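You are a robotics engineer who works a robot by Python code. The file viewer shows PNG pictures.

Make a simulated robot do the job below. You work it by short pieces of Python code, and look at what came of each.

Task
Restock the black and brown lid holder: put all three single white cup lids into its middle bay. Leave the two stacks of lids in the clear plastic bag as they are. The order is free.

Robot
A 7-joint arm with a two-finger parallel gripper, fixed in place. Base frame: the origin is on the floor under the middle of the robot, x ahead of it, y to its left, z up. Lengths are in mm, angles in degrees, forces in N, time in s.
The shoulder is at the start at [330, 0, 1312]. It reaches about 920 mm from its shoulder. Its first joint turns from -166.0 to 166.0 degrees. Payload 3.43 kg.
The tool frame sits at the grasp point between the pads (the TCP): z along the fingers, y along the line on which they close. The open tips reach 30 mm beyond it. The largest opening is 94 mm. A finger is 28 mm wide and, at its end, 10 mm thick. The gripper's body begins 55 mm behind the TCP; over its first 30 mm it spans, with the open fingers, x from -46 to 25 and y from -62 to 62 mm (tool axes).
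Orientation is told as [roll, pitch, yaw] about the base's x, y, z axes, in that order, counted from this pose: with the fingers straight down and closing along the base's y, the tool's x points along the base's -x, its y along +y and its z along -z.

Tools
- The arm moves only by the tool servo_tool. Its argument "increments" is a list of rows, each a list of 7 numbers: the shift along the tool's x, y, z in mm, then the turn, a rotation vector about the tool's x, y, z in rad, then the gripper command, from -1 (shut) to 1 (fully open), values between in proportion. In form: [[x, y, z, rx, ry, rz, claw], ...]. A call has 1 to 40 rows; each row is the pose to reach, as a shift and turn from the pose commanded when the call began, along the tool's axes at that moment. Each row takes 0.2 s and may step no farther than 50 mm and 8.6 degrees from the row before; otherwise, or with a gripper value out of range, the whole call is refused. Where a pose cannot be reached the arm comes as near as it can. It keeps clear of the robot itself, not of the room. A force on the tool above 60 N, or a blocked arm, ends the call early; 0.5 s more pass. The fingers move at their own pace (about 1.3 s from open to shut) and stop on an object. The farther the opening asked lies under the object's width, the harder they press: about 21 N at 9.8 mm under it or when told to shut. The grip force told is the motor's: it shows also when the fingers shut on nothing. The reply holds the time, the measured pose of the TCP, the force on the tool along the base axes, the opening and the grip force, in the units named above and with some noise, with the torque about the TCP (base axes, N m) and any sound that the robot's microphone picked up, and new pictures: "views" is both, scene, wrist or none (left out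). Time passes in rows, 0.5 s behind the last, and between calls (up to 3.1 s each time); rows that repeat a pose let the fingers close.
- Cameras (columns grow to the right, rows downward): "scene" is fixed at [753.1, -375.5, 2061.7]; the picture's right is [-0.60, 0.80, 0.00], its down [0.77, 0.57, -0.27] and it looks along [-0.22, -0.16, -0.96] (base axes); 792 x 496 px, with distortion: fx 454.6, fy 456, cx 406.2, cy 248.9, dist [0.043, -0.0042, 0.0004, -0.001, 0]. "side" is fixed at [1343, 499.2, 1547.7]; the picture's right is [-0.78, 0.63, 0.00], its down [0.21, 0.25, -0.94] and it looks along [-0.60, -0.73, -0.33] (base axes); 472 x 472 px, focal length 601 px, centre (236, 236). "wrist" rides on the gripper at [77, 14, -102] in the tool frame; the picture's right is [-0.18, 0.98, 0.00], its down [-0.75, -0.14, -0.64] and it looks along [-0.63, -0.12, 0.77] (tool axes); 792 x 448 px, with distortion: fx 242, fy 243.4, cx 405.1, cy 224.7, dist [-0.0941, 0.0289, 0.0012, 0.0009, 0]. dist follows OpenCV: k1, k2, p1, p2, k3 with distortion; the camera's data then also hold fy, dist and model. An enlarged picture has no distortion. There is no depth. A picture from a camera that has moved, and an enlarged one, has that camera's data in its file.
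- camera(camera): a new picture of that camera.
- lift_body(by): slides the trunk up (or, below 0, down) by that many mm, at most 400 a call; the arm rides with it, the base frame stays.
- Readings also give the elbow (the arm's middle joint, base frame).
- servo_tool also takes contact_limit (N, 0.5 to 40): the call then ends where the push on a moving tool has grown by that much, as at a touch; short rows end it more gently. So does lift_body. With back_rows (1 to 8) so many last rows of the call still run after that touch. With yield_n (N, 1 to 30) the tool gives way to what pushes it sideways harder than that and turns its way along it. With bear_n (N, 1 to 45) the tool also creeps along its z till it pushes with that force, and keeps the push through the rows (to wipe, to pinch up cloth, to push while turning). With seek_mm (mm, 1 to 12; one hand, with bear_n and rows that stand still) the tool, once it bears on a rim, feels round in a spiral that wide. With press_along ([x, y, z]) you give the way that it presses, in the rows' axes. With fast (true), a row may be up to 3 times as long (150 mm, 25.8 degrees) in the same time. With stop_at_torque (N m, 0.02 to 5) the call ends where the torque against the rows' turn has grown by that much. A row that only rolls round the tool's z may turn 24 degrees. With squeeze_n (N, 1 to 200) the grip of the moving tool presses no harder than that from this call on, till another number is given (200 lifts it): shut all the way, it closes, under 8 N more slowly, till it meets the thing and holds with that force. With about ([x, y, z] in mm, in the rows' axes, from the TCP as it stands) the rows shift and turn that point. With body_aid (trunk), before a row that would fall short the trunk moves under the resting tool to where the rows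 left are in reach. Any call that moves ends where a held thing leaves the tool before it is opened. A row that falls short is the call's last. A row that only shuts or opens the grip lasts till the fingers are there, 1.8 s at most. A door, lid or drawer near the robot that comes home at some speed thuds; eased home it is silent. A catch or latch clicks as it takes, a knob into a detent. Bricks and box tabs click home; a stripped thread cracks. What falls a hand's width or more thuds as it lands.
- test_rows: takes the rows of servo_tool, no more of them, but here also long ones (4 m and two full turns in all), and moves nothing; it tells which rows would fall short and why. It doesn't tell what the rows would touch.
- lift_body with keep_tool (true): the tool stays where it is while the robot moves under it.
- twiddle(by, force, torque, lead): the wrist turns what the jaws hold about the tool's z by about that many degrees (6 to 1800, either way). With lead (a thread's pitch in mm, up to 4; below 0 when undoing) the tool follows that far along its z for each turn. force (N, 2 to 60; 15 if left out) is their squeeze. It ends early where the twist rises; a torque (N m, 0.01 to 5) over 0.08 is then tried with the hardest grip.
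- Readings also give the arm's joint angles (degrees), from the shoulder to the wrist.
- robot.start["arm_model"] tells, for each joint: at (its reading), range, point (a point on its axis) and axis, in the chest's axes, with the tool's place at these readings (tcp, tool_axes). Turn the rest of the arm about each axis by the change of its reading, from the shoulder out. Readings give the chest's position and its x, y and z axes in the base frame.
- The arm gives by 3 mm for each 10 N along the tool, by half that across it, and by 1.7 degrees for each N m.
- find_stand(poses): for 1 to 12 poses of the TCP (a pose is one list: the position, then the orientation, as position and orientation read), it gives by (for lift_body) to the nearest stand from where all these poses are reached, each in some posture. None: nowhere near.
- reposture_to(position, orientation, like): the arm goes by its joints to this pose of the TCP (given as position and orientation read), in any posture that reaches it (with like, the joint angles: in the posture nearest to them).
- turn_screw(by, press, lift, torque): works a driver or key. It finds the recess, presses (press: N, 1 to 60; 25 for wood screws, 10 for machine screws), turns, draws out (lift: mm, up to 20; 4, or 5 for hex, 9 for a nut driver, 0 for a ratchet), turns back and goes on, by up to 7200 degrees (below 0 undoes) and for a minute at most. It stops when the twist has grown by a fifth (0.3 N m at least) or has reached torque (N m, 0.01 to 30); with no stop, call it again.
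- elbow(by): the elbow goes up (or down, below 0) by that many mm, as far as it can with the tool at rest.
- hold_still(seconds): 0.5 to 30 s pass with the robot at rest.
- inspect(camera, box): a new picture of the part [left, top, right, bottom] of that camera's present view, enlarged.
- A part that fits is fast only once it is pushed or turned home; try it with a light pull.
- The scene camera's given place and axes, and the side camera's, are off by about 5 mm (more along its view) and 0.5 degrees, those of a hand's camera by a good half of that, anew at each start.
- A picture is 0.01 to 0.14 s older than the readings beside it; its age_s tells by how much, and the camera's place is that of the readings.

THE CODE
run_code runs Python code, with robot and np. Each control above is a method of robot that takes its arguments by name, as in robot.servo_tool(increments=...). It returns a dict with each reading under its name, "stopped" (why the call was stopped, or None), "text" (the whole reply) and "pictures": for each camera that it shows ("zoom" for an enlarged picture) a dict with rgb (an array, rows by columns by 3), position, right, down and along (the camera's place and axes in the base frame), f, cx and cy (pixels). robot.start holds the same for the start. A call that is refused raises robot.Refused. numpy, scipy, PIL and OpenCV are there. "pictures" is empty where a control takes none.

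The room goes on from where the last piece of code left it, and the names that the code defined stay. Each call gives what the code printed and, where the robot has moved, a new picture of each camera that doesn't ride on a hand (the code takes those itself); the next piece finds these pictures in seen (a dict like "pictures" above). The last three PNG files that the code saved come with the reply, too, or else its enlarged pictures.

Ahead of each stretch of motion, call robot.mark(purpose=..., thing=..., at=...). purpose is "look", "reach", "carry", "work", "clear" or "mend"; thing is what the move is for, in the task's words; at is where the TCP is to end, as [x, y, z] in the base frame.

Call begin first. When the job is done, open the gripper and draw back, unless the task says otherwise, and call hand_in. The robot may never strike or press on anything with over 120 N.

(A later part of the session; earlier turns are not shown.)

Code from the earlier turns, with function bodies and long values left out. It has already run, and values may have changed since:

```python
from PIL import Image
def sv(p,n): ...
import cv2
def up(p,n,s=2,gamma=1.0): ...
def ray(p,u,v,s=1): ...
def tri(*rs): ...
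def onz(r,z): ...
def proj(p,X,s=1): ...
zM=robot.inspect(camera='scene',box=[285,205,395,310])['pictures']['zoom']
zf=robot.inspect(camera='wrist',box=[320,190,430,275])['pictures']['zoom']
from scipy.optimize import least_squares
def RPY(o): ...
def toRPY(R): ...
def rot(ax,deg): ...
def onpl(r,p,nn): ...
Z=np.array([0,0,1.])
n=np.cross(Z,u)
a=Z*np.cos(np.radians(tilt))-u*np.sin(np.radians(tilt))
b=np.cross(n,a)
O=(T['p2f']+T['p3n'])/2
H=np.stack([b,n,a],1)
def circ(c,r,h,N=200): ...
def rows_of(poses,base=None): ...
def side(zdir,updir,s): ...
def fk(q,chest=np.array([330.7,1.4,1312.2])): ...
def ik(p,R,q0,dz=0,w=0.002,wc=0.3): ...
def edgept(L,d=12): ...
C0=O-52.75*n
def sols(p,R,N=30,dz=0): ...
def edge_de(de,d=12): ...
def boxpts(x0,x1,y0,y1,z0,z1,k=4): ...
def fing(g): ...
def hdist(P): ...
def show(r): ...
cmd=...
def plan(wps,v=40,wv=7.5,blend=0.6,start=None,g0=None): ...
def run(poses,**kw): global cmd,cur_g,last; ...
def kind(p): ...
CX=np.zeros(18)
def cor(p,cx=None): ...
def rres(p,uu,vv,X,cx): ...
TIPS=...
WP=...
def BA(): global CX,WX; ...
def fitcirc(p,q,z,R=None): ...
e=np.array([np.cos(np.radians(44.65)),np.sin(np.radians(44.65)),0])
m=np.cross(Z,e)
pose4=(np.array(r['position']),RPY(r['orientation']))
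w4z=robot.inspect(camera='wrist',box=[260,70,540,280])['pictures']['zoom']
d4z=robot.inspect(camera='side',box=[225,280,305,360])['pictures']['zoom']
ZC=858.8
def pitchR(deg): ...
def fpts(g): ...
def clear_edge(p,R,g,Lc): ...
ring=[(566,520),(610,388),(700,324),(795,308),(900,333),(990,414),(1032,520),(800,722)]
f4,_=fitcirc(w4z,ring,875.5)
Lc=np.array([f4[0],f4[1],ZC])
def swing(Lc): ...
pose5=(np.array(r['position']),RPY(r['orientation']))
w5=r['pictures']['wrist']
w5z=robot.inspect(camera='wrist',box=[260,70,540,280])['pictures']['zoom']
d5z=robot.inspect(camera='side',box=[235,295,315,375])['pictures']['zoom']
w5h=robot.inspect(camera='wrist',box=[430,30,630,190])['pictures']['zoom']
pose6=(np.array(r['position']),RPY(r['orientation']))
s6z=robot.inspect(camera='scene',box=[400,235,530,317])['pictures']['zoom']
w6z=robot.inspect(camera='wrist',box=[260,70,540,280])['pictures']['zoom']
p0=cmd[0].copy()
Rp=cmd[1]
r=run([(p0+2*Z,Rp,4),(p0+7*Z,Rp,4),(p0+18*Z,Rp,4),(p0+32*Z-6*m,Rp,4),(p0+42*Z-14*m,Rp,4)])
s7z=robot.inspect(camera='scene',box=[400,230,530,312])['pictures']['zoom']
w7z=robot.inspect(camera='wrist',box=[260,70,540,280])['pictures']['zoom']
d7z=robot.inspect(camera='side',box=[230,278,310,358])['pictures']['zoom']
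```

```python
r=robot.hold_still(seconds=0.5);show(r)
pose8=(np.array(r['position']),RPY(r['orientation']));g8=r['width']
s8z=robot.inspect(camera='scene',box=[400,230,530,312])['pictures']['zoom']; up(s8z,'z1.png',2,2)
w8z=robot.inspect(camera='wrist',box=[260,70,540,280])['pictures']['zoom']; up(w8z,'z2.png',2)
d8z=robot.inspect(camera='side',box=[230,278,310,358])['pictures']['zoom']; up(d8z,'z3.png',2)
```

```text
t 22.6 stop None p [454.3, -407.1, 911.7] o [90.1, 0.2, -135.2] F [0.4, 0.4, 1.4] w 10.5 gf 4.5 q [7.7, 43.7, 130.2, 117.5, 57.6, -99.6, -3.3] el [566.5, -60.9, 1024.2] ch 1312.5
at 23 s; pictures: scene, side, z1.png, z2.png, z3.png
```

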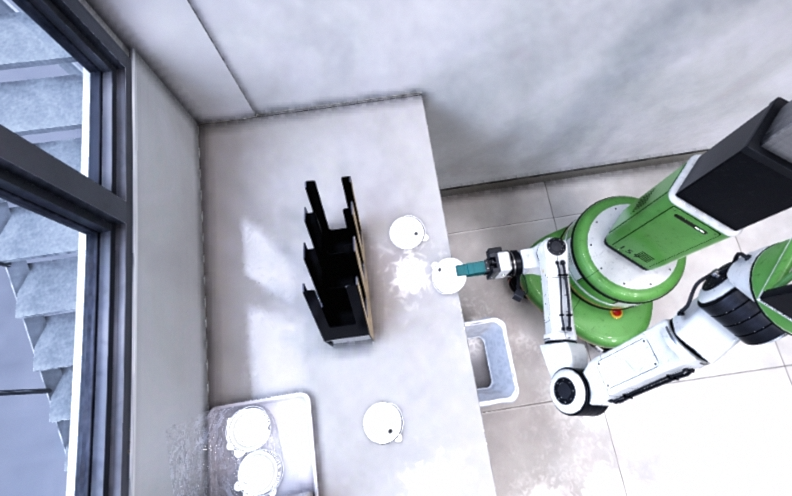

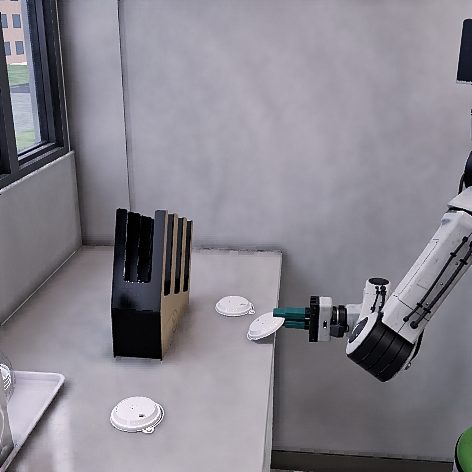

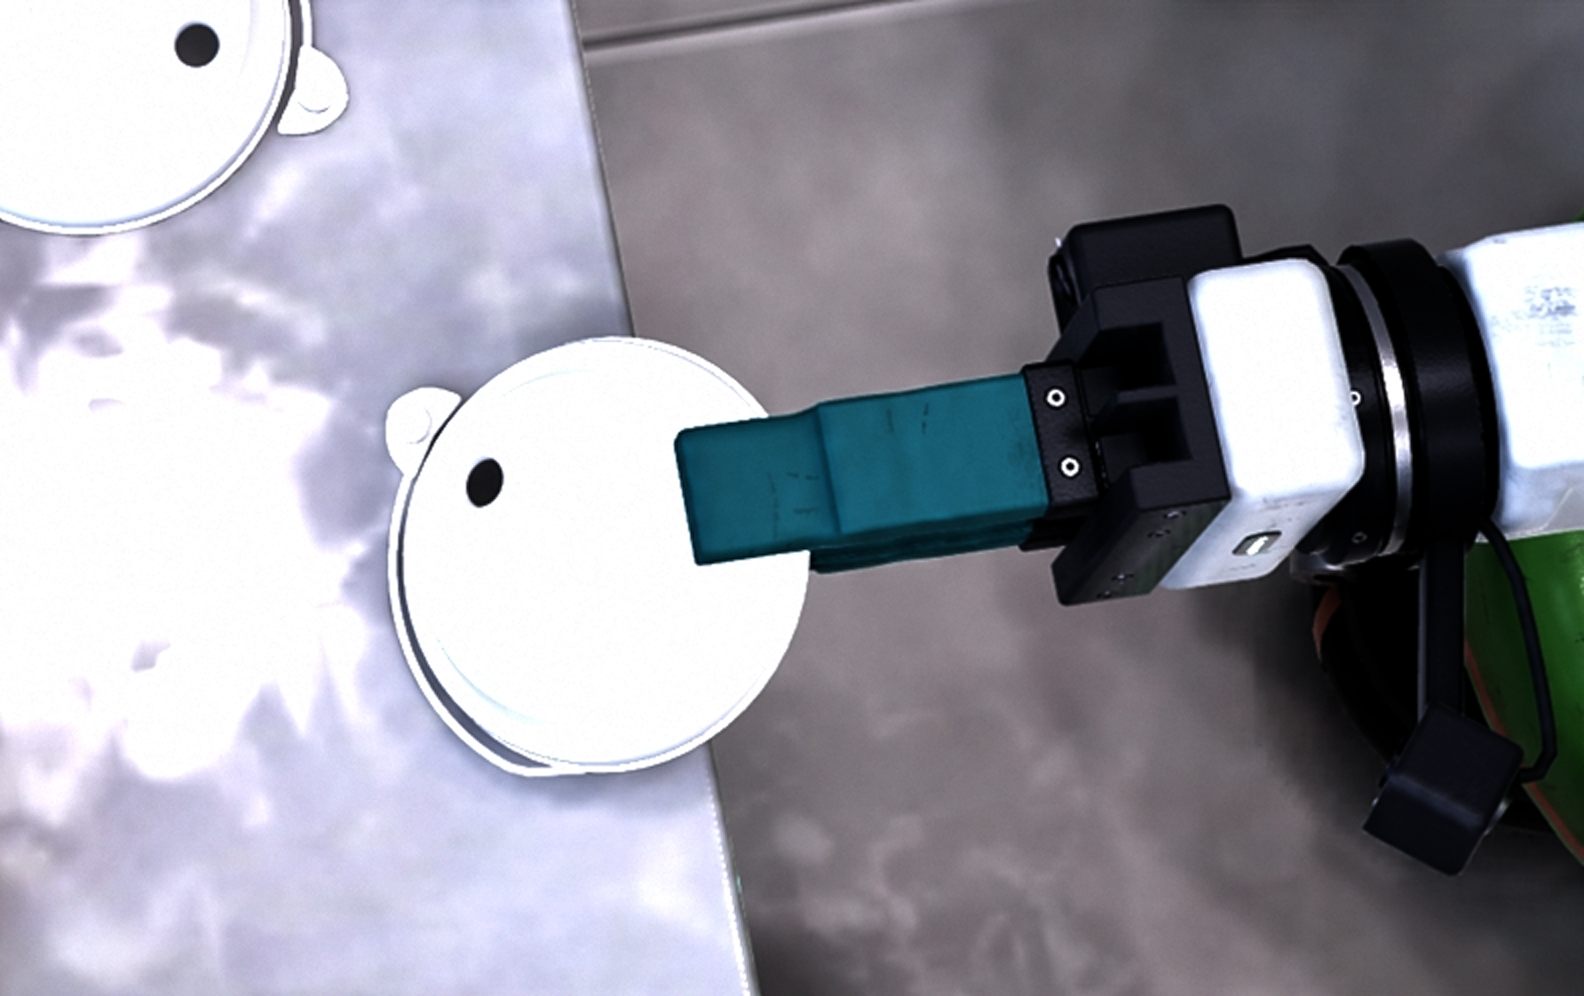

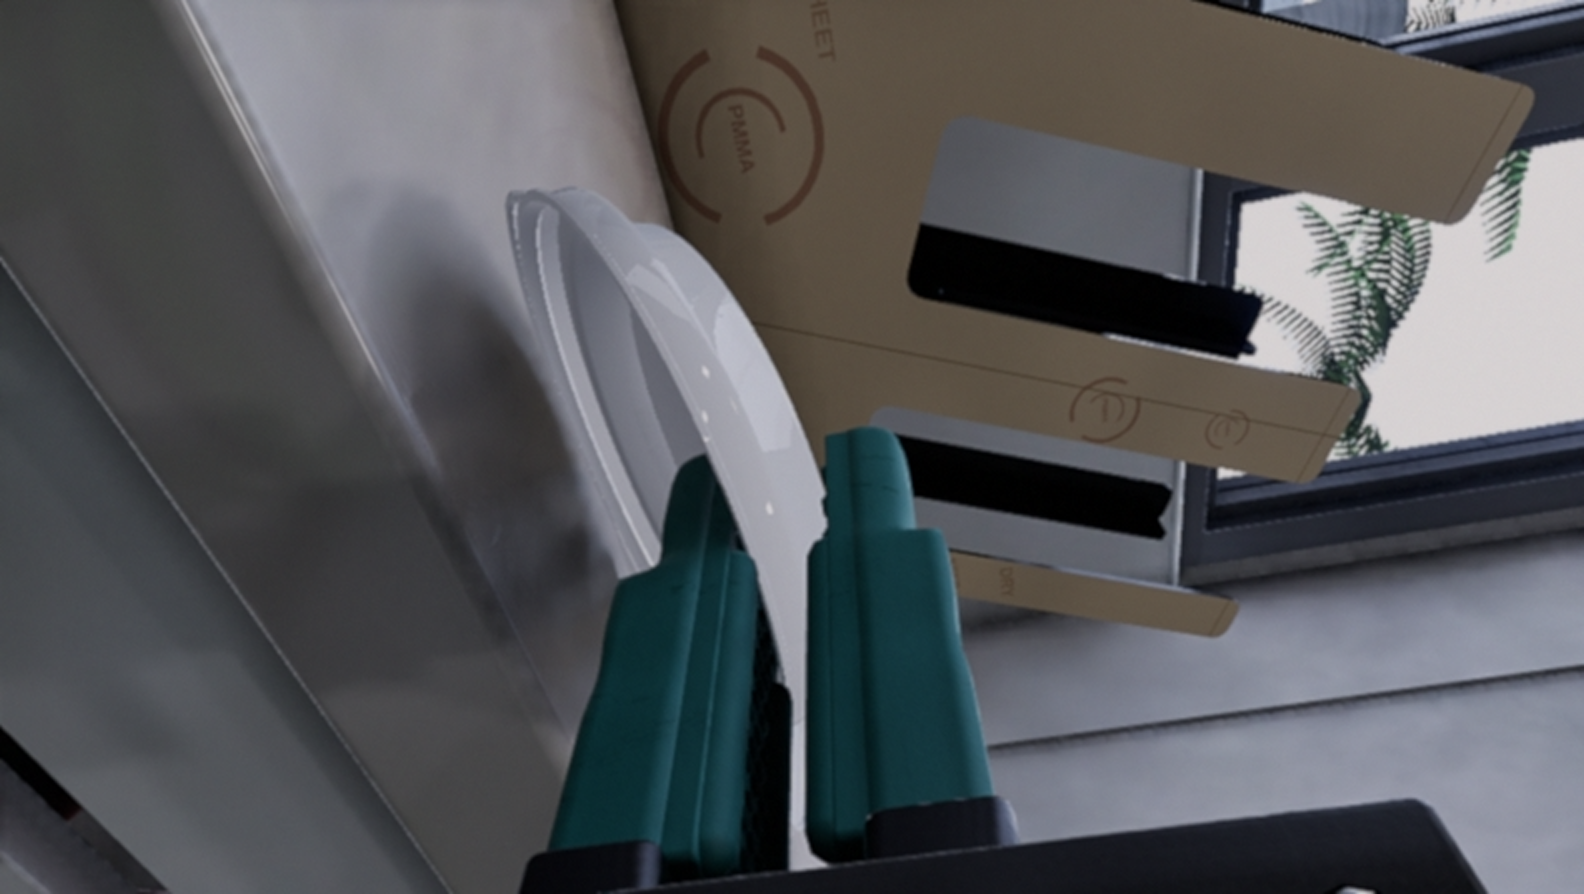

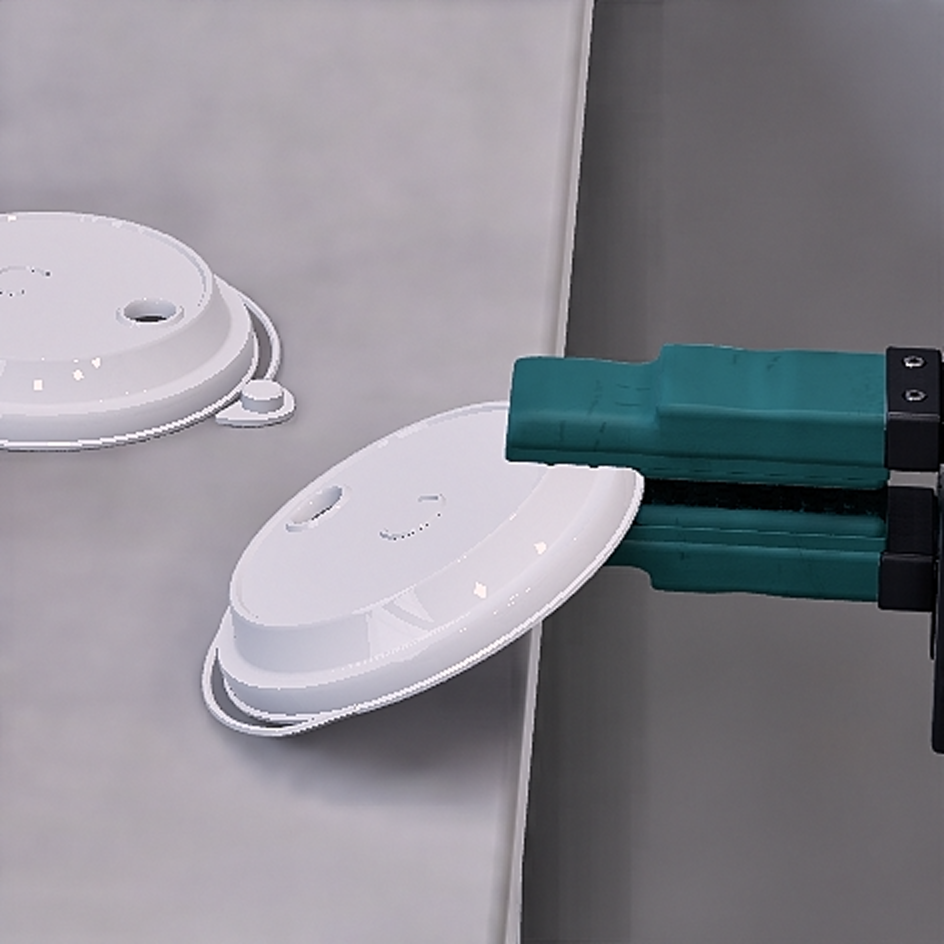

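```python
O=O+2.5*b-2*a+1.5*n   # outer face, middle of the slot, top level
Rb=side(-n,a,1)
p0=cmd[0].copy()
wps=[(p0+25*Z-25*m,cmd[1],0),(O+125*n+70*a,Rb,0),(O-8*n+76*a,Rb,0)]
pl=plan(wps,v=32,wv=6,blend=0.9,g0=0)
for p,R,g in pl: print((p+R@np.array([0,-58,90])-O)@H)
print(robot.test_rows(increments=rows_of(pl))['text'])
r=run(pl,views='wrist',squeeze_n=4)
pose9=(np.array(r['position']),RPY(r['orientation']));g9=r['width']
w9=r['pictures']['wrist']
s9z=robot.inspect(camera='scene',box=[285,185,395,290])['pictures']['zoom']; up(s9z,'z1.png',2,0.7)
w9z=robot.inspect(camera='wrist',box=[180,30,500,280])['pictures']['zoom']; up(w9z,'z2.png',2,0.7)
d9z=robot.inspect(camera='side',box=[130,185,210,265])['pictures']['zoom']; up(d9z,'z3.png',2,0.7)
```

```text
[ -13.5  164.3 -275.6]
[  -9.7  152.4 -261.1]
[  -6.5  137.9 -237.2]
[  -5.2  125.4 -209.8]
[  -4.5  113.3 -180.9]
[  -3.9  101.6 -152.3]
[  -3.2   89.7 -123.1]
[ -2.5  77.8 -93.8]
[ -1.8  66.1 -65. ]
[ -1.1  53.9 -35.9]
[ -0.5  39.9 -10.2]
[-0.1 19.   6.8]
[-0.  -8.8 13.2]
[ -0.  -40.1  15.4]
[ -0.  -69.3  16.7]
[ -0.  -89.1  17.6]
[ -0. -98.  18.]
every row is in reach
t 26.4 stop None p [558.0, -679.4, 1189.9] o [89.8, 21.5, -136.1] F [0.1, -0.1, 0.5] w 8.1 gf 12.2 q [37.2, 66.6, 74.2, 94.2, 19.9, -79.1, 37.8] el [581.8, -237.6, 1173.7] ch 1311.2
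err [1.8 1.1 0.9] [-0.   0.3  0.1]
at 26 s; pictures: scene, side, z1.png, z2.png, z3.png
```

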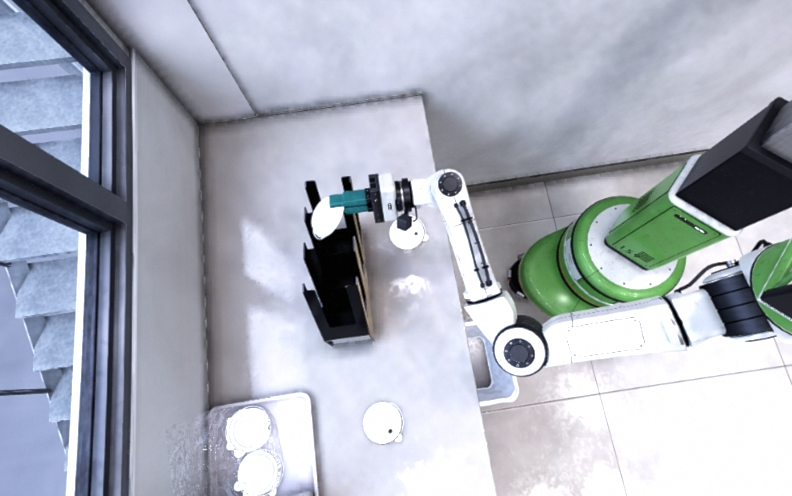

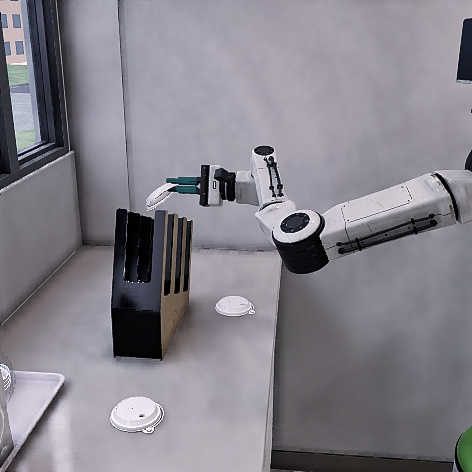

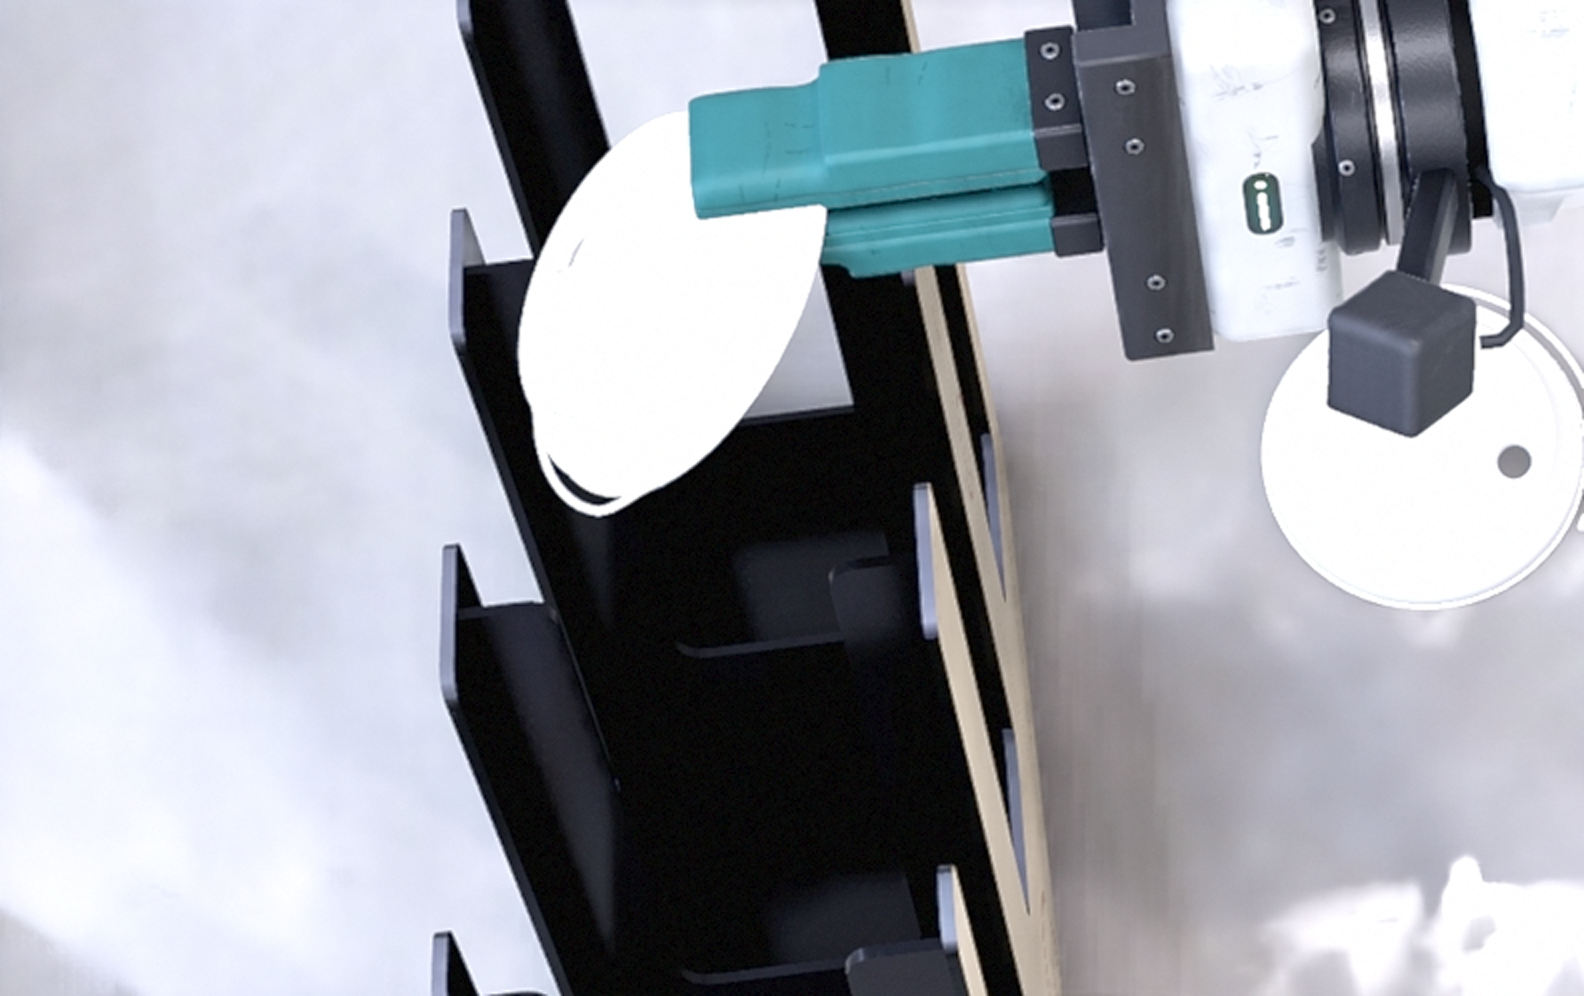

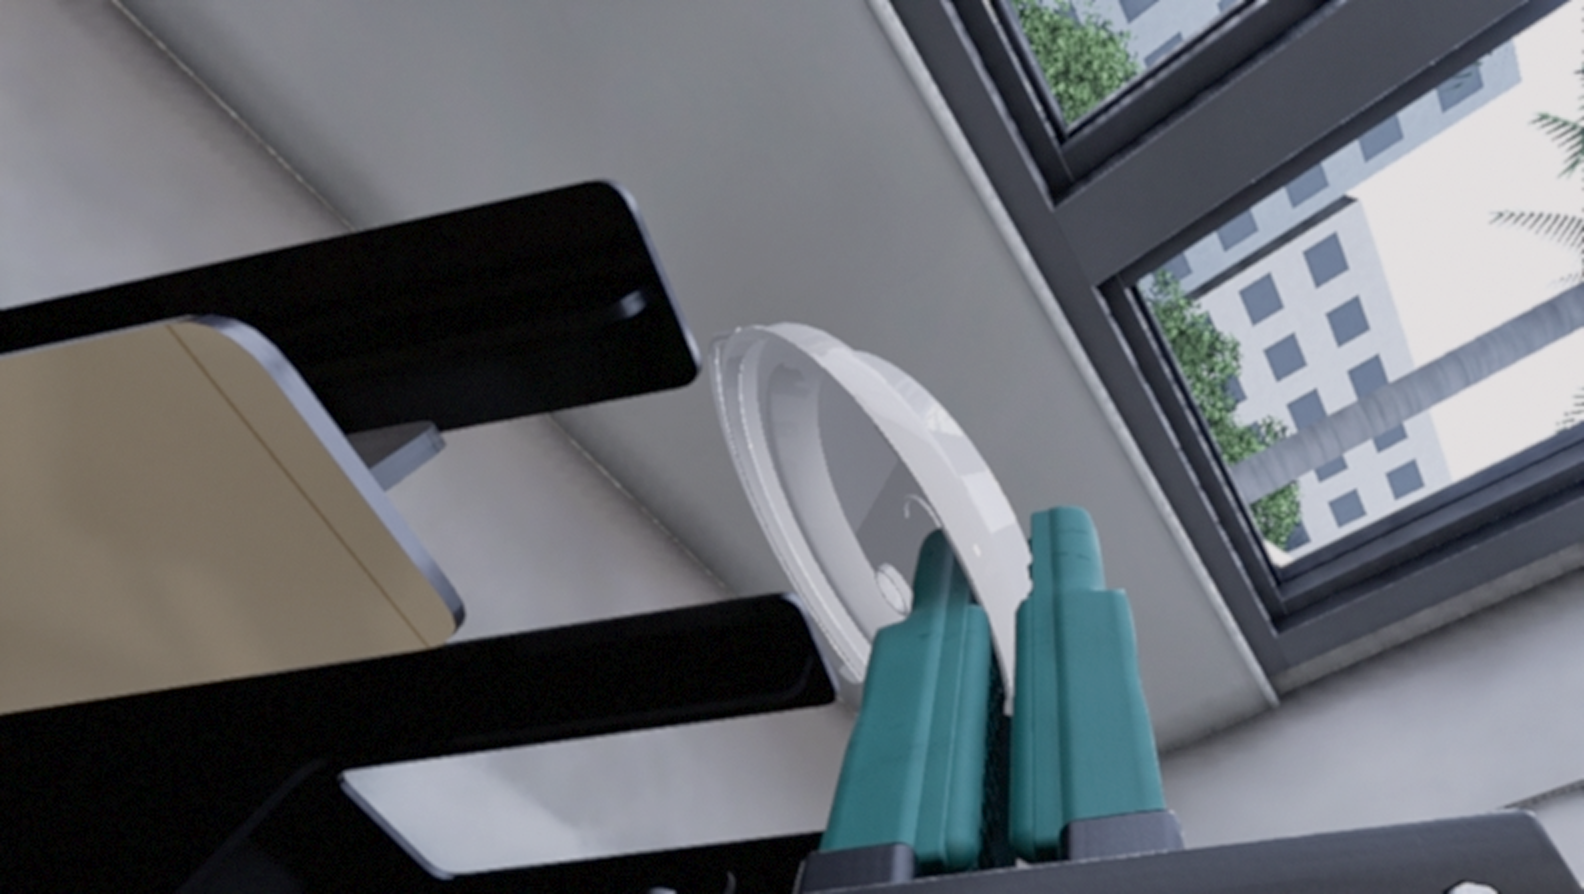

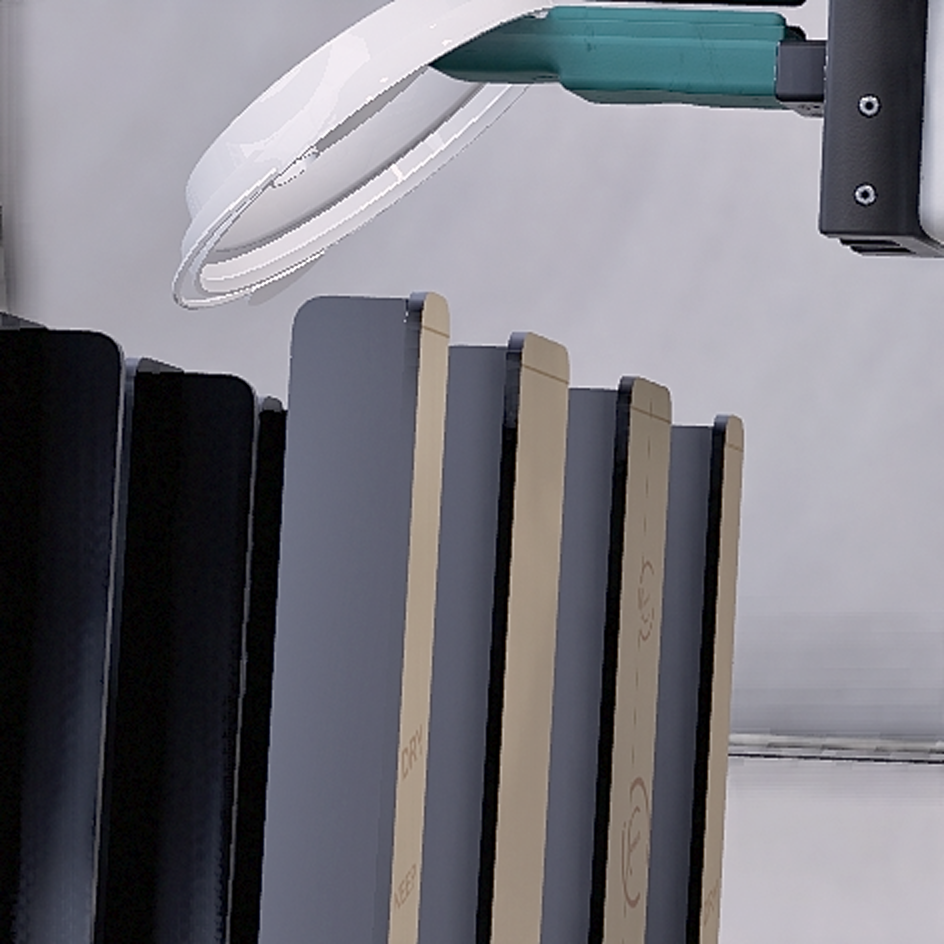

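```python
TIPS+= [(s6z,pose6,18,1,1,738,532),(s8z,pose8,10.5,1,1,696,566),(s9z,pose9,g9,1,1,699,219),(d8z,pose8,10.5,1,1,505,460),(d5z,pose5,46.7,1,1,528,379),
        (d4z,pose4,76.5,1,1,334,645),(d4z,pose4,76.5,1,-1,728,665),(w5z,pose5,46.7,1,1,951,414),(w5z,pose5,46.7,1,-1,621,472),(w9z,pose9,g9,1,1,1031,512)]
# holder params: 0-2 origin shift(b,n,a), 3 yaw, 4 tilt, 5 sw, 6 pt, 7 sd, 8 L, 9 wi
O1=O.copy();H1=H.copy()
def hframe(h):
    uu=np.array([np.cos(np.radians(h[3])),np.sin(np.radians(h[3])),0]);nn=np.cross(Z,uu)
    aa=Z*np.cos(np.radians(h[4]))-uu*np.sin(np.radians(h[4]));return O1+H1@h[:3],np.stack([np.cross(nn,aa),nn,aa],1)
bk={'2u':lambda h:h[6]-h[5],'2d':lambda h:h[5],'3u':lambda h:-h[5],'3d':lambda h:h[5]-h[6],'1d':lambda h:h[6]+h[5],'4u':lambda h:-h[6]-h[5]}
HP=[(w9z,'2u',168,324),(w9z,'2d',428,648),(w5h,'2u',1139,287),(w5h,'2d',1033,461),(w5h,'3u',903,669),(w5h,'3d',835,791),
(w8z,'2u',1523,85),(w8z,'2d',1444,222),(w8z,'3u',1348,386),(w8z,'3d',1297,481),(w8z,'4u',1232,600),(zf,'2d',370,635),(zf,'2u',505,745),
(d9z,'1d',450,334),(d9z,'2u',522,367),(d9z,'2d',570,383),(d9z,'3u',633,408),(d9z,'3d',671,421),(d9z,'4u',727,445)]
HL=[(w5h,'2d',0,470,330),(w5h,'2d',0,650,374),(w5h,'3u',0,395,560),(w5h,'3u',0,550,593),(w5h,'2u',0,530,126),(w5h,'3d',0,350,697),
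(zf,'2d',0,660,358),(zf,'3u',0,520,214),(w9z,'2d',0,5,714),
(w9z,'2d',1,560,410),(w9z,'2d',1,670,388),(w9z,'3u',2,470,640),(w9z,'3u',2,770,595),(w9z,'3d',1,360,769),(w9z,'3d',1,820,707),(w9z,'2u',1,10,309),(w9z,'2u',1,590,182),
(w5h,'3u',2,385,481),(w5h,'3u',2,640,538),(d9z,'2d',0,541,935),(d9z,'2u',0,492,935),(d9z,'3u',0,602,935)]
HS=[(w5h,415,370),(w5h,385,465),(zf,560,214),(zf,675,308),(w8z,935,155),(w8z,913,250)]
hp=np.array([0,0,0,43.9,21.7,30,102.5,183,7,105.5])
def BA2():
    global CX,WX,hp
    keys=['holeB','holeA','holeC','CB','plugA','plugB','br_bot','br_kink','bk_bot','bk_kink']
    x0=np.r_[CX,13.7,30,0.5,hp,np.concatenate([WX[k] for k in keys])]
    def lres(p,uu,vv,X,dirn,cx):
        o,d=ray(cor(p,cx),uu,vv,2);c=np.cross(d,dirn);c/=np.linalg.norm(c);D=np.linalg.norm(X-o)
        return (X-o)@c/(0.25+D*0.0004 if kind(p)<2 else 0.2+D*0.0012)
    def f(x):
        cx=x[:18];hw,tz,gy=x[18:21];h=x[21:31];Oh,Hh=hframe(h)
        res=list(cx/np.array([4,4,7,.4,.4,.4]*2+[2,2,3.5,.25,.25,.25]))+[(hw-13)/1.5,(tz-30)/0.4,gy/0.5]
        for p,(pp,RR),g,sx,sy,uu,vv in TIPS: res+=rres(p,uu,vv,pp+RR@np.array([sx*hw,sy*(g/2+gy),tz]),cx)
        for i,k in enumerate(keys):
            for p,uu,vv in WP[k]: res+=rres(p,uu,vv,x[31+3*i:34+3*i],cx)
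        for p,k,uu,vv in HP: res+=rres(p,uu,vv,Oh+Hh@np.array([bk[k](h),0,-h[8]]),cx)
        for p,k,w_,uu,vv in HL: res.append(lres(p,uu,vv,Oh+Hh@np.array([bk[k](h),[0,-h[9],-h[9]-3][w_],-80]),Hh[:,2],cx))
        for p,uu,vv in HS: res.append(lres(p,uu,vv,Oh+Hh@np.array([0,0,-h[7]]),Hh[:,0],cx))
        return np.array(res)
    rr=least_squares(f,x0,loss='soft_l1',f_scale=1.5)
    CX=rr.x[:18];hp=rr.x[21:31]
    for i,k in enumerate(keys): WX[k]=rr.x[31+3*i:34+3*i]
    with np.printoptions(precision=2): print(CX.reshape(3,6),rr.x[18:21],hp,'rms',np.sqrt(np.mean(rr.fun**2)),np.abs(rr.fun).max())
    print(rr.fun[-66:])
    for k in keys: print(k,WX[k])
BA2()
O,H=hframe(hp);b,n,a=H.T
print('tcp in holder',(pose9[0]-O)@H)
for nm,sg,uv in [('down top',-1,(500,76)),('down top',-1,(860,33)),('up top',1,(500,420)),('up top',1,(880,371)),('down sill',-1,(705,463)),('down sill',-1,(838,449)),('up sill',1,(710,789)),('up sill',1,(843,775)),('slot side',1,(558,432)),('slot side',1,(830,390))]:
    print(nm,(onpl(ray(cor(zM),*uv,2),O+b*sg*hp[6]/2,b)-O)@H)
d9b=robot.inspect(camera='side',box=[132,158,211,237])['pictures']['zoom']; up(d9b,'z1.png',2,1.3)
w9b=robot.inspect(camera='wrist',box=[290,105,430,245])['pictures']['zoom']; up(w9b,'z2.png',2,1)
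```

```text
[[-0.2   0.32  2.29 -0.19 -0.14  0.4 ]
 [-3.28 -3.25 11.88 -0.12  0.16 -0.18]
 [ 1.25 -1.36  1.14 -0.13  0.12  0.14]] [13.52 29.33  0.45] [    99.41    -35.39 -16343.7      43.57     22.06     30.67    104.04 -16158.72 -16338.41    107.44] rms 1.2947067198016398 6.573046086522199
[ 0.3  0.6  0.6 -0.6 -0.5 -0.4 -0.9 -0.3 -0.6  0.1 -3.1  0.2  0.6 -1.1  1.1 -0.8  2.4 -0.4  0.9  0.2 -0.2 -0.  -0.3 -0.9 -0.5 -0.3  0.6  0.5  0.6
 -0.6  0.3 -0.   0.  -0.2  0.6  0.6  0.1 -0.1 -0.  -0.1  0.   0.  -0.   0.   0.   0.1 -0.  -0.   0.  -0.  -0.   0.   0.   0.  -0.  -0.  -0.  -0.
  0.   0.1 -1.8 -1.7 -0.3  0.6  1.9  1.1]
holeB [ 569.  -441.6  876.2]
holeA [ 442.2 -575.8  876.1]
holeC [ 883.2 -334.5  877.1]
CB [ 592.3 -418.7  875.8]
plugA [ 433.2 -548.8  865.5]
plugB [ 548.3 -461.1  862. ]
br_bot [ 737.5 -498.   860.7]
br_kink [ 734.1 -501.8  976.7]
bk_bot [ 809.9 -574.3  860.6]
bk_kink [ 806.6 -577.1  976.3]
tcp in holder [    5.3    -8.9 16420.1]
down top [  -52.    -98.6 16341.9]
down top [  -52.    -13.2 16341.6]
up top [   52.    -97.1 16342.7]
up top [   52.    -12.5 16343.4]
down sill [  -52.    -78.9 16184.7]
down sill [  -52.    -43.7 16183.6]
up sill [   52.    -79.  16186.3]
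up sill [   52.    -45.8 16185. ]
slot side [   52.    -85.6 16336. ]
slot side [   52.    -24.3 16338.9]
at 26 s; pictures: z1.png, z2.png
```

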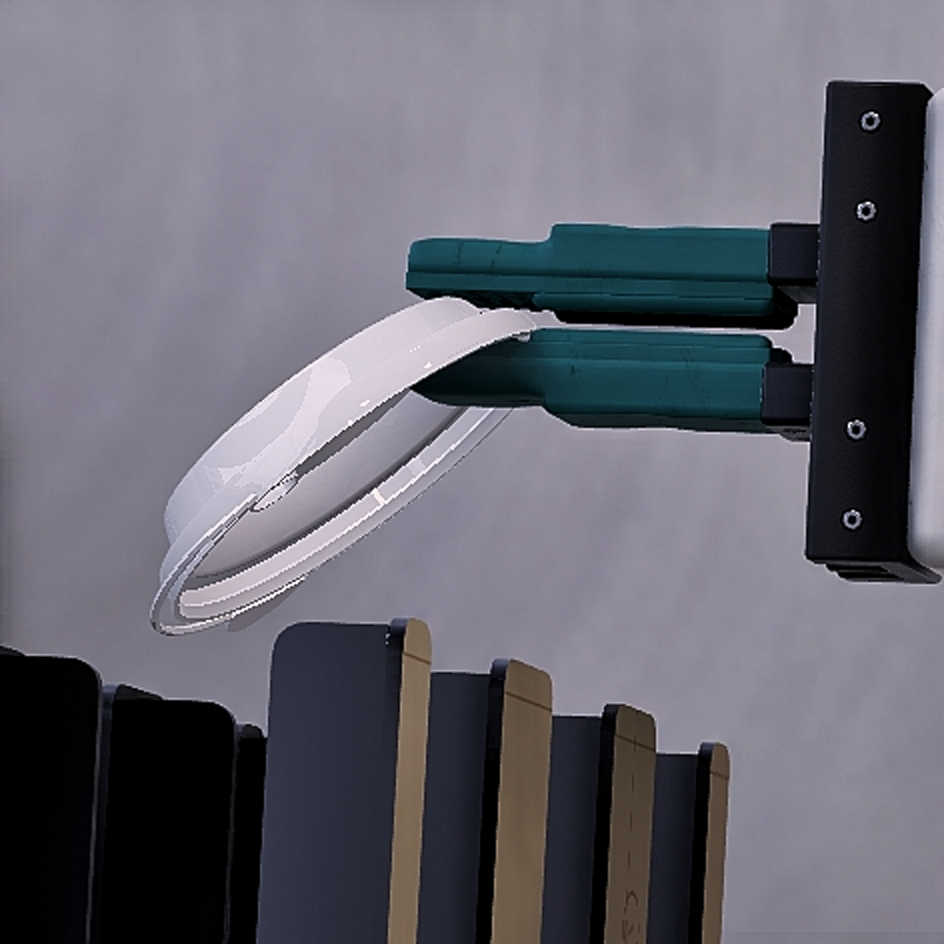

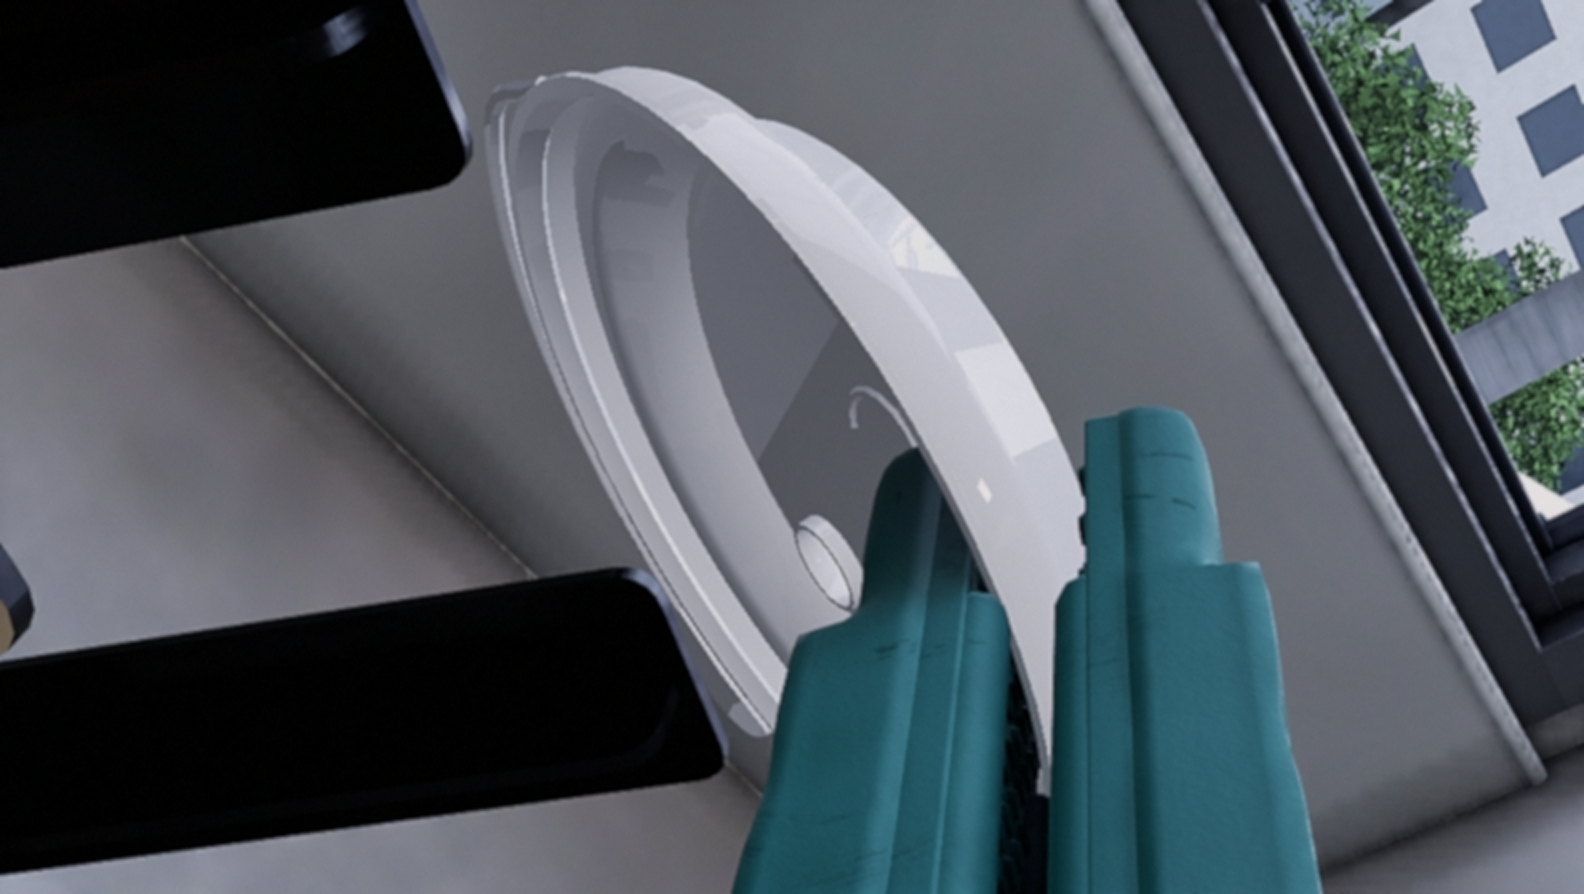

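```python
import inspect as _i
hp=np.array([0,0,0,43.9,21.7,30,102.5,183,7,105.5])
def BA2():
    global CX,WX,hp
    keys=['holeB','holeA','holeC','CB','plugA','plugB','br_bot','br_kink','bk_bot','bk_kink']
    x0=np.r_[CX,13.7,30,0.5,hp,np.concatenate([WX[k] for k in keys])]
    def lres(p,uu,vv,X,dirn,cx):
        o,d=ray(cor(p,cx),uu,vv,2);c=np.cross(d,dirn);c/=np.linalg.norm(c);D=np.linalg.norm(X-o)
        return (X-o)@c/(0.25+D*0.0004 if kind(p)<2 else 0.2+D*0.0012)
    def f(x):
        cx=x[:18];hw,tz,gy=x[18:21];h=x[21:31];Oh,Hh=hframe(h)
        res=list(cx/np.array([4,4,7,.4,.4,.4]*2+[2,2,3.5,.25,.25,.25]))+[(hw-13)/1.5,(tz-30)/0.4,gy/0.5,(h[8]-7)*5]
        for p,(pp,RR),g,sx,sy,uu,vv in TIPS: res+=rres(p,uu,vv,pp+RR@np.array([sx*hw,sy*(g/2+gy),tz]),cx)
        for i,k in enumerate(keys):
            for p,uu,vv in WP[k]: res+=rres(p,uu,vv,x[31+3*i:34+3*i],cx)
        for p,k,uu,vv in HP: res+=rres(p,uu,vv,Oh+Hh@np.array([bk[k](h),0,-7]),cx)
        for p,k,w_,uu,vv in HL: res.append(lres(p,uu,vv,Oh+Hh@np.array([bk[k](h),[0,-h[9],-h[9]-3][w_],-80]),Hh[:,2],cx))
        for p,uu,vv in HS: res.append(lres(p,uu,vv,Oh+Hh@np.array([0,0,-h[7]]),Hh[:,0],cx))
        return np.array(res)
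    rr=least_squares(f,x0,loss='soft_l1',f_scale=1.5)
    CX=rr.x[:18];hp=rr.x[21:31]
    for i,k in enumerate(keys): WX[k]=rr.x[31+3*i:34+3*i]
    with np.printoptions(precision=2): print(CX.reshape(3,6),rr.x[18:21],hp,'rms',np.sqrt(np.mean(rr.fun**2)),np.abs(rr.fun).max())
    print(rr.fun[22:])
    for k in keys: print(k,WX[k])
BA2()
O,H=hframe(hp);b,n,a=H.T
print('tcp in holder',(pose9[0]-O)@H)
for nm,sg,uv in [('down top',-1,(500,76)),('down top',-1,(860,33)),('up top',1,(500,420)),('up top',1,(880,371)),('down sill',-1,(705,463)),('up sill',1,(710,789))]:
    print(nm,(onpl(ray(cor(zM),*uv,2),O+b*sg*hp[6]/2,b)-O)@H)
def lidframe(x):  # in tool axes: centre, pitch down, roll
    R=rot([1,0,0],x[3])@rot([0,0,1],x[4]);return x[:3],R
def fitlid(pose,obs,x0=[0,-29,43,31,0]):
    pp,RR=pose;t=np.linspace(0,2*np.pi,1440)
    rs=[(ray(cor(p),uu,vv,2),rad) for p,rad,pts in obs for uu,vv in pts]
    def f(x):
        c,R=lidframe(x);res=[]
        for (o,d),rad in rs:
            C=(np.stack([rad*np.cos(t),0*t+0.4,rad*np.sin(t)],1)@R.T+c)@RR.T+pp
            dist=np.linalg.norm(np.cross(C-o,d),axis=1).min()
            nn=RR@R[:,1];cc=RR@c+pp;X=onpl((o,d),cc+0.4*nn,nn)
            res.append(dist*np.sign(np.linalg.norm(X-cc)-rad))
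        return np.array(res)
    rr=least_squares(f,x0,loss='soft_l1',f_scale=0.7,diff_step=1e-3,x_scale=1);print('lid',rr.x,'res',rr.fun);return rr.x
obsW=[(w9b,47.2,[(570,73),(660,112),(760,212),(840,320),(920,445),(1000,610),(1040,760),(505,130),(530,270),(600,460),(700,640)])]
obsD=[(d9b,47.2,[(500,342),(410,387),(300,465),(230,520),(180,590),(200,620),(320,565),(420,490),(505,415)])]
obsS=[(s9z,47.4,[(826,215),(812,290),(775,380),(720,450),(660,488)])]
x0=[0.1,-29,43,31,0.1]
xl=fitlid(pose9,obsW+obsD+obsS,x0);fitlid(pose9,obsW+obsD,x0);fitlid(pose9,obsS+obsD,x0)
print('lid centre in holder',(pose9[0]+pose9[1]@xl[:3]-O)@H)
f6=fitcirc(s6z,[(630,301),(760,345),(845,530),(790,660),(640,722),(417,505),(480,357)],ZC+0.5)[0];print(f6,(np.array([*f6[:2],ZC])-pose6[0])@pose6[1])
```

```text
[[-0.04  0.3   2.47 -0.19 -0.15  0.4 ]
 [-3.14 -3.54 12.07 -0.14  0.15 -0.19]
 [ 1.27 -1.3   1.11 -0.1   0.11  0.11]] [13.53 29.38  0.45] [ -2.42   0.29   1.17  43.53  22.1   30.53 103.78 186.63   7.   107.44] rms 1.3170240139587852 6.588023363446878
[-0.4  1.8  0.2 -0.8  1.2  2.1  1.8  2.3 -4.3  0.1 -3.9 -1.7 -3.5  1.3 -3.3  2.6 -0.4 -0.  -0.5 -0.9 -0.5 -0.2 -0.1 -0.9  0.1 -0.9  0.2 -1.5  1.
  0.1 -0.2 -0.2 -0.5 -0.  -1.1 -0.9 -1.6 -0.1 -0.1 -0.8 -1.7 -0.2  0.1  0.5 -0.1  0.4  0.5 -4.3  4.5 -5.8  6.6 -4.8  2.7 -0.1 -1.1  0.7 -0.1  0.8
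 -0.8  0.3 -0.4  0.5  2.1 -0.2  0.3  0.4  0.1  0.2  0.7  0.3 -0.4 -0.2  0.3  0.1  0.5  0.3  2.6 -0.4 -0.7  0.6  0.3  1.3 -0.6  1.3  2.   0.4  0.1
  0.4  0.4  1.   1.7 -0.1 -0.8  0.   0.8 -0.1 -0.6  0.1 -0.5  0.2  1.1 -0.3 -0.2  0.7 -1.2  2.8 -0.1  0.1  0.1  0.   0.2 -0.1 -0.2 -0.   0.4  0.6
  0.5 -0.5 -0.6 -0.1 -1.  -0.  -0.7  0.1 -3.2  0.3  0.5 -0.9  0.9 -0.5  2.3 -0.4  0.8  0.2 -0.3 -0.2 -0.3 -0.8 -0.5 -0.2  0.6  0.5  0.6 -0.6  0.2
 -0.  -0.  -0.1  0.6  0.6  0.  -0.1 -1.1 -1.2  0.4  0.5  0.1  0.4  0.   0.9 -0.5 -0.2  0.4 -0.5 -1.2  1.1  0.5  0.6  0.2 -1.  -1.  -0.2  0.1  0.4
 -1.8 -1.8 -0.2  0.8  1.9  1. ]
holeB [ 569.  -441.6  876. ]
holeA [ 442.2 -575.9  875.8]
holeC [ 883.1 -334.6  876.9]
CB [ 592.3 -418.7  875.6]
plugA [ 433.3 -548.9  865.3]
plugB [ 548.6 -461.   862.3]
br_bot [ 737.4 -498.1  860.4]
br_kink [ 734.1 -501.8  976.6]
bk_bot [ 809.9 -574.3  860.4]
bk_kink [ 806.6 -577.1  976.1]
tcp in holder [ 5.3 -8.9 74.9]
down top [-51.9 -98.5  -3.2]
down top [-51.9 -13.2  -3.4]
up top [ 51.9 -97.   -2.8]
up top [ 51.9 -12.4  -2. ]
down sill [ -51.9  -78.8 -160.3]
up sill [  51.9  -78.9 -159.1]
lid [  0.8 -35.7  38.6  39.6  -1.2] res [-0.3  0.2  0.1 -0.2 -0.1 -0.1 -0.4  0.  -0.6  0.2  1.   0.1  0.2 -0.1  0.7 -0.9 -0.5  0.2 -0.5 -0.3 -0.2 -0.1  0.7  0.5 -0.6]
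lid [  0.4 -35.8  38.9  39.7  -1.1] res [-0.1  0.3  0.1 -0.2 -0.1 -0.  -0.4  0.2 -0.6  0.2  0.9  0.1  0.1 -0.2  0.6 -1.  -0.6  0.2 -0.5 -0.2]
lid [  0.8 -35.2  38.2  39.8  -1.4] res [-0.4 -0.2  0.6  0.5 -0.5 -0.3  0.   0.1  0.9 -0.6 -0.3  0.4 -0.2 -0. ]
lid centre in holder [  5.9 -47.3  38.9]
[ 480.2 -430.4   47.4] [ 1.9 -8.5 48.7]
at 26 s; pictures: none, as the robot has not moved
```

```python
def bayR(al): return side(-n*np.cos(np.radians(al))-a*np.sin(np.radians(al)),a,1)
Rb=bayR(0)
def hp_(bb,nn,aa): return O+H@np.array([bb,nn,aa],float)
r=run(plan([(hp_(-0.6,-14,62),Rb,0),(hp_(-0.6,-15,-85),Rb,0)],v=20,blend=0.7))
pose10=(np.array(r['position']),RPY(r['orientation']));print((pose10[0]-O)@H)
def overlay(p,name,pose=None,xl=None,gam=0.7):
    up(p,name,2,gam);im=np.array(Image.open(name));q=cor(p)
    def line(P_,col):
        uv=proj(q,np.array(P_),2);cv2.polylines(im,[np.round(uv*8).astype(np.int32)],False,col,1,cv2.LINE_AA,3)
    sw,sd,wi,hb=hp[5],hp[7],hp[9],hp[6]/2-1.5
    for nn in (0,-wi): line([hp_(sw,nn,0),hp_(sw,nn,-sd),hp_(-sw,nn,-sd),hp_(-sw,nn,0)],(255,0,0))
    line([hp_(hb,-3,-215),hp_(hb,-wi,-215),hp_(-hb,-wi,-215),hp_(-hb,-3,-215),hp_(hb,-3,-215)],(255,255,0))
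    if pose is not None:
        c,R=lidframe(xl);t=np.linspace(0,2*np.pi,90)
        line((np.stack([47.3*np.cos(t),0*t,47.3*np.sin(t)],1)@R.T+c)@pose[1].T+pose[0],(0,255,0))
    Image.fromarray(im).save(name)
s10=robot.inspect(camera='scene',box=[295,225,385,307])['pictures']['zoom']; overlay(s10,'z1.png',pose10,xl)
w10=robot.inspect(camera='wrist',box=[170,60,500,340])['pictures']['zoom']; overlay(w10,'z2.png',pose10,xl)
```

```text
t 28.8 stop None p [599.7, -646.2, 1040.7] o [90.1, 22.1, -136.5] F [-0.8, -0.2, -0.2] w 8.1 gf 11.8 q [29.5, 55.3, 84.6, 89.4, 33.4, -69.5, 26.5] el [581.5, -186.1, 1104.4] ch 1311.2
err [-2.1 -0.   1.1] [-0.1 -0.1 -0.1]
[ -1.6 -13.6 -83.4]
at 29 s; pictures: scene, side, z1.png, z2.png
```

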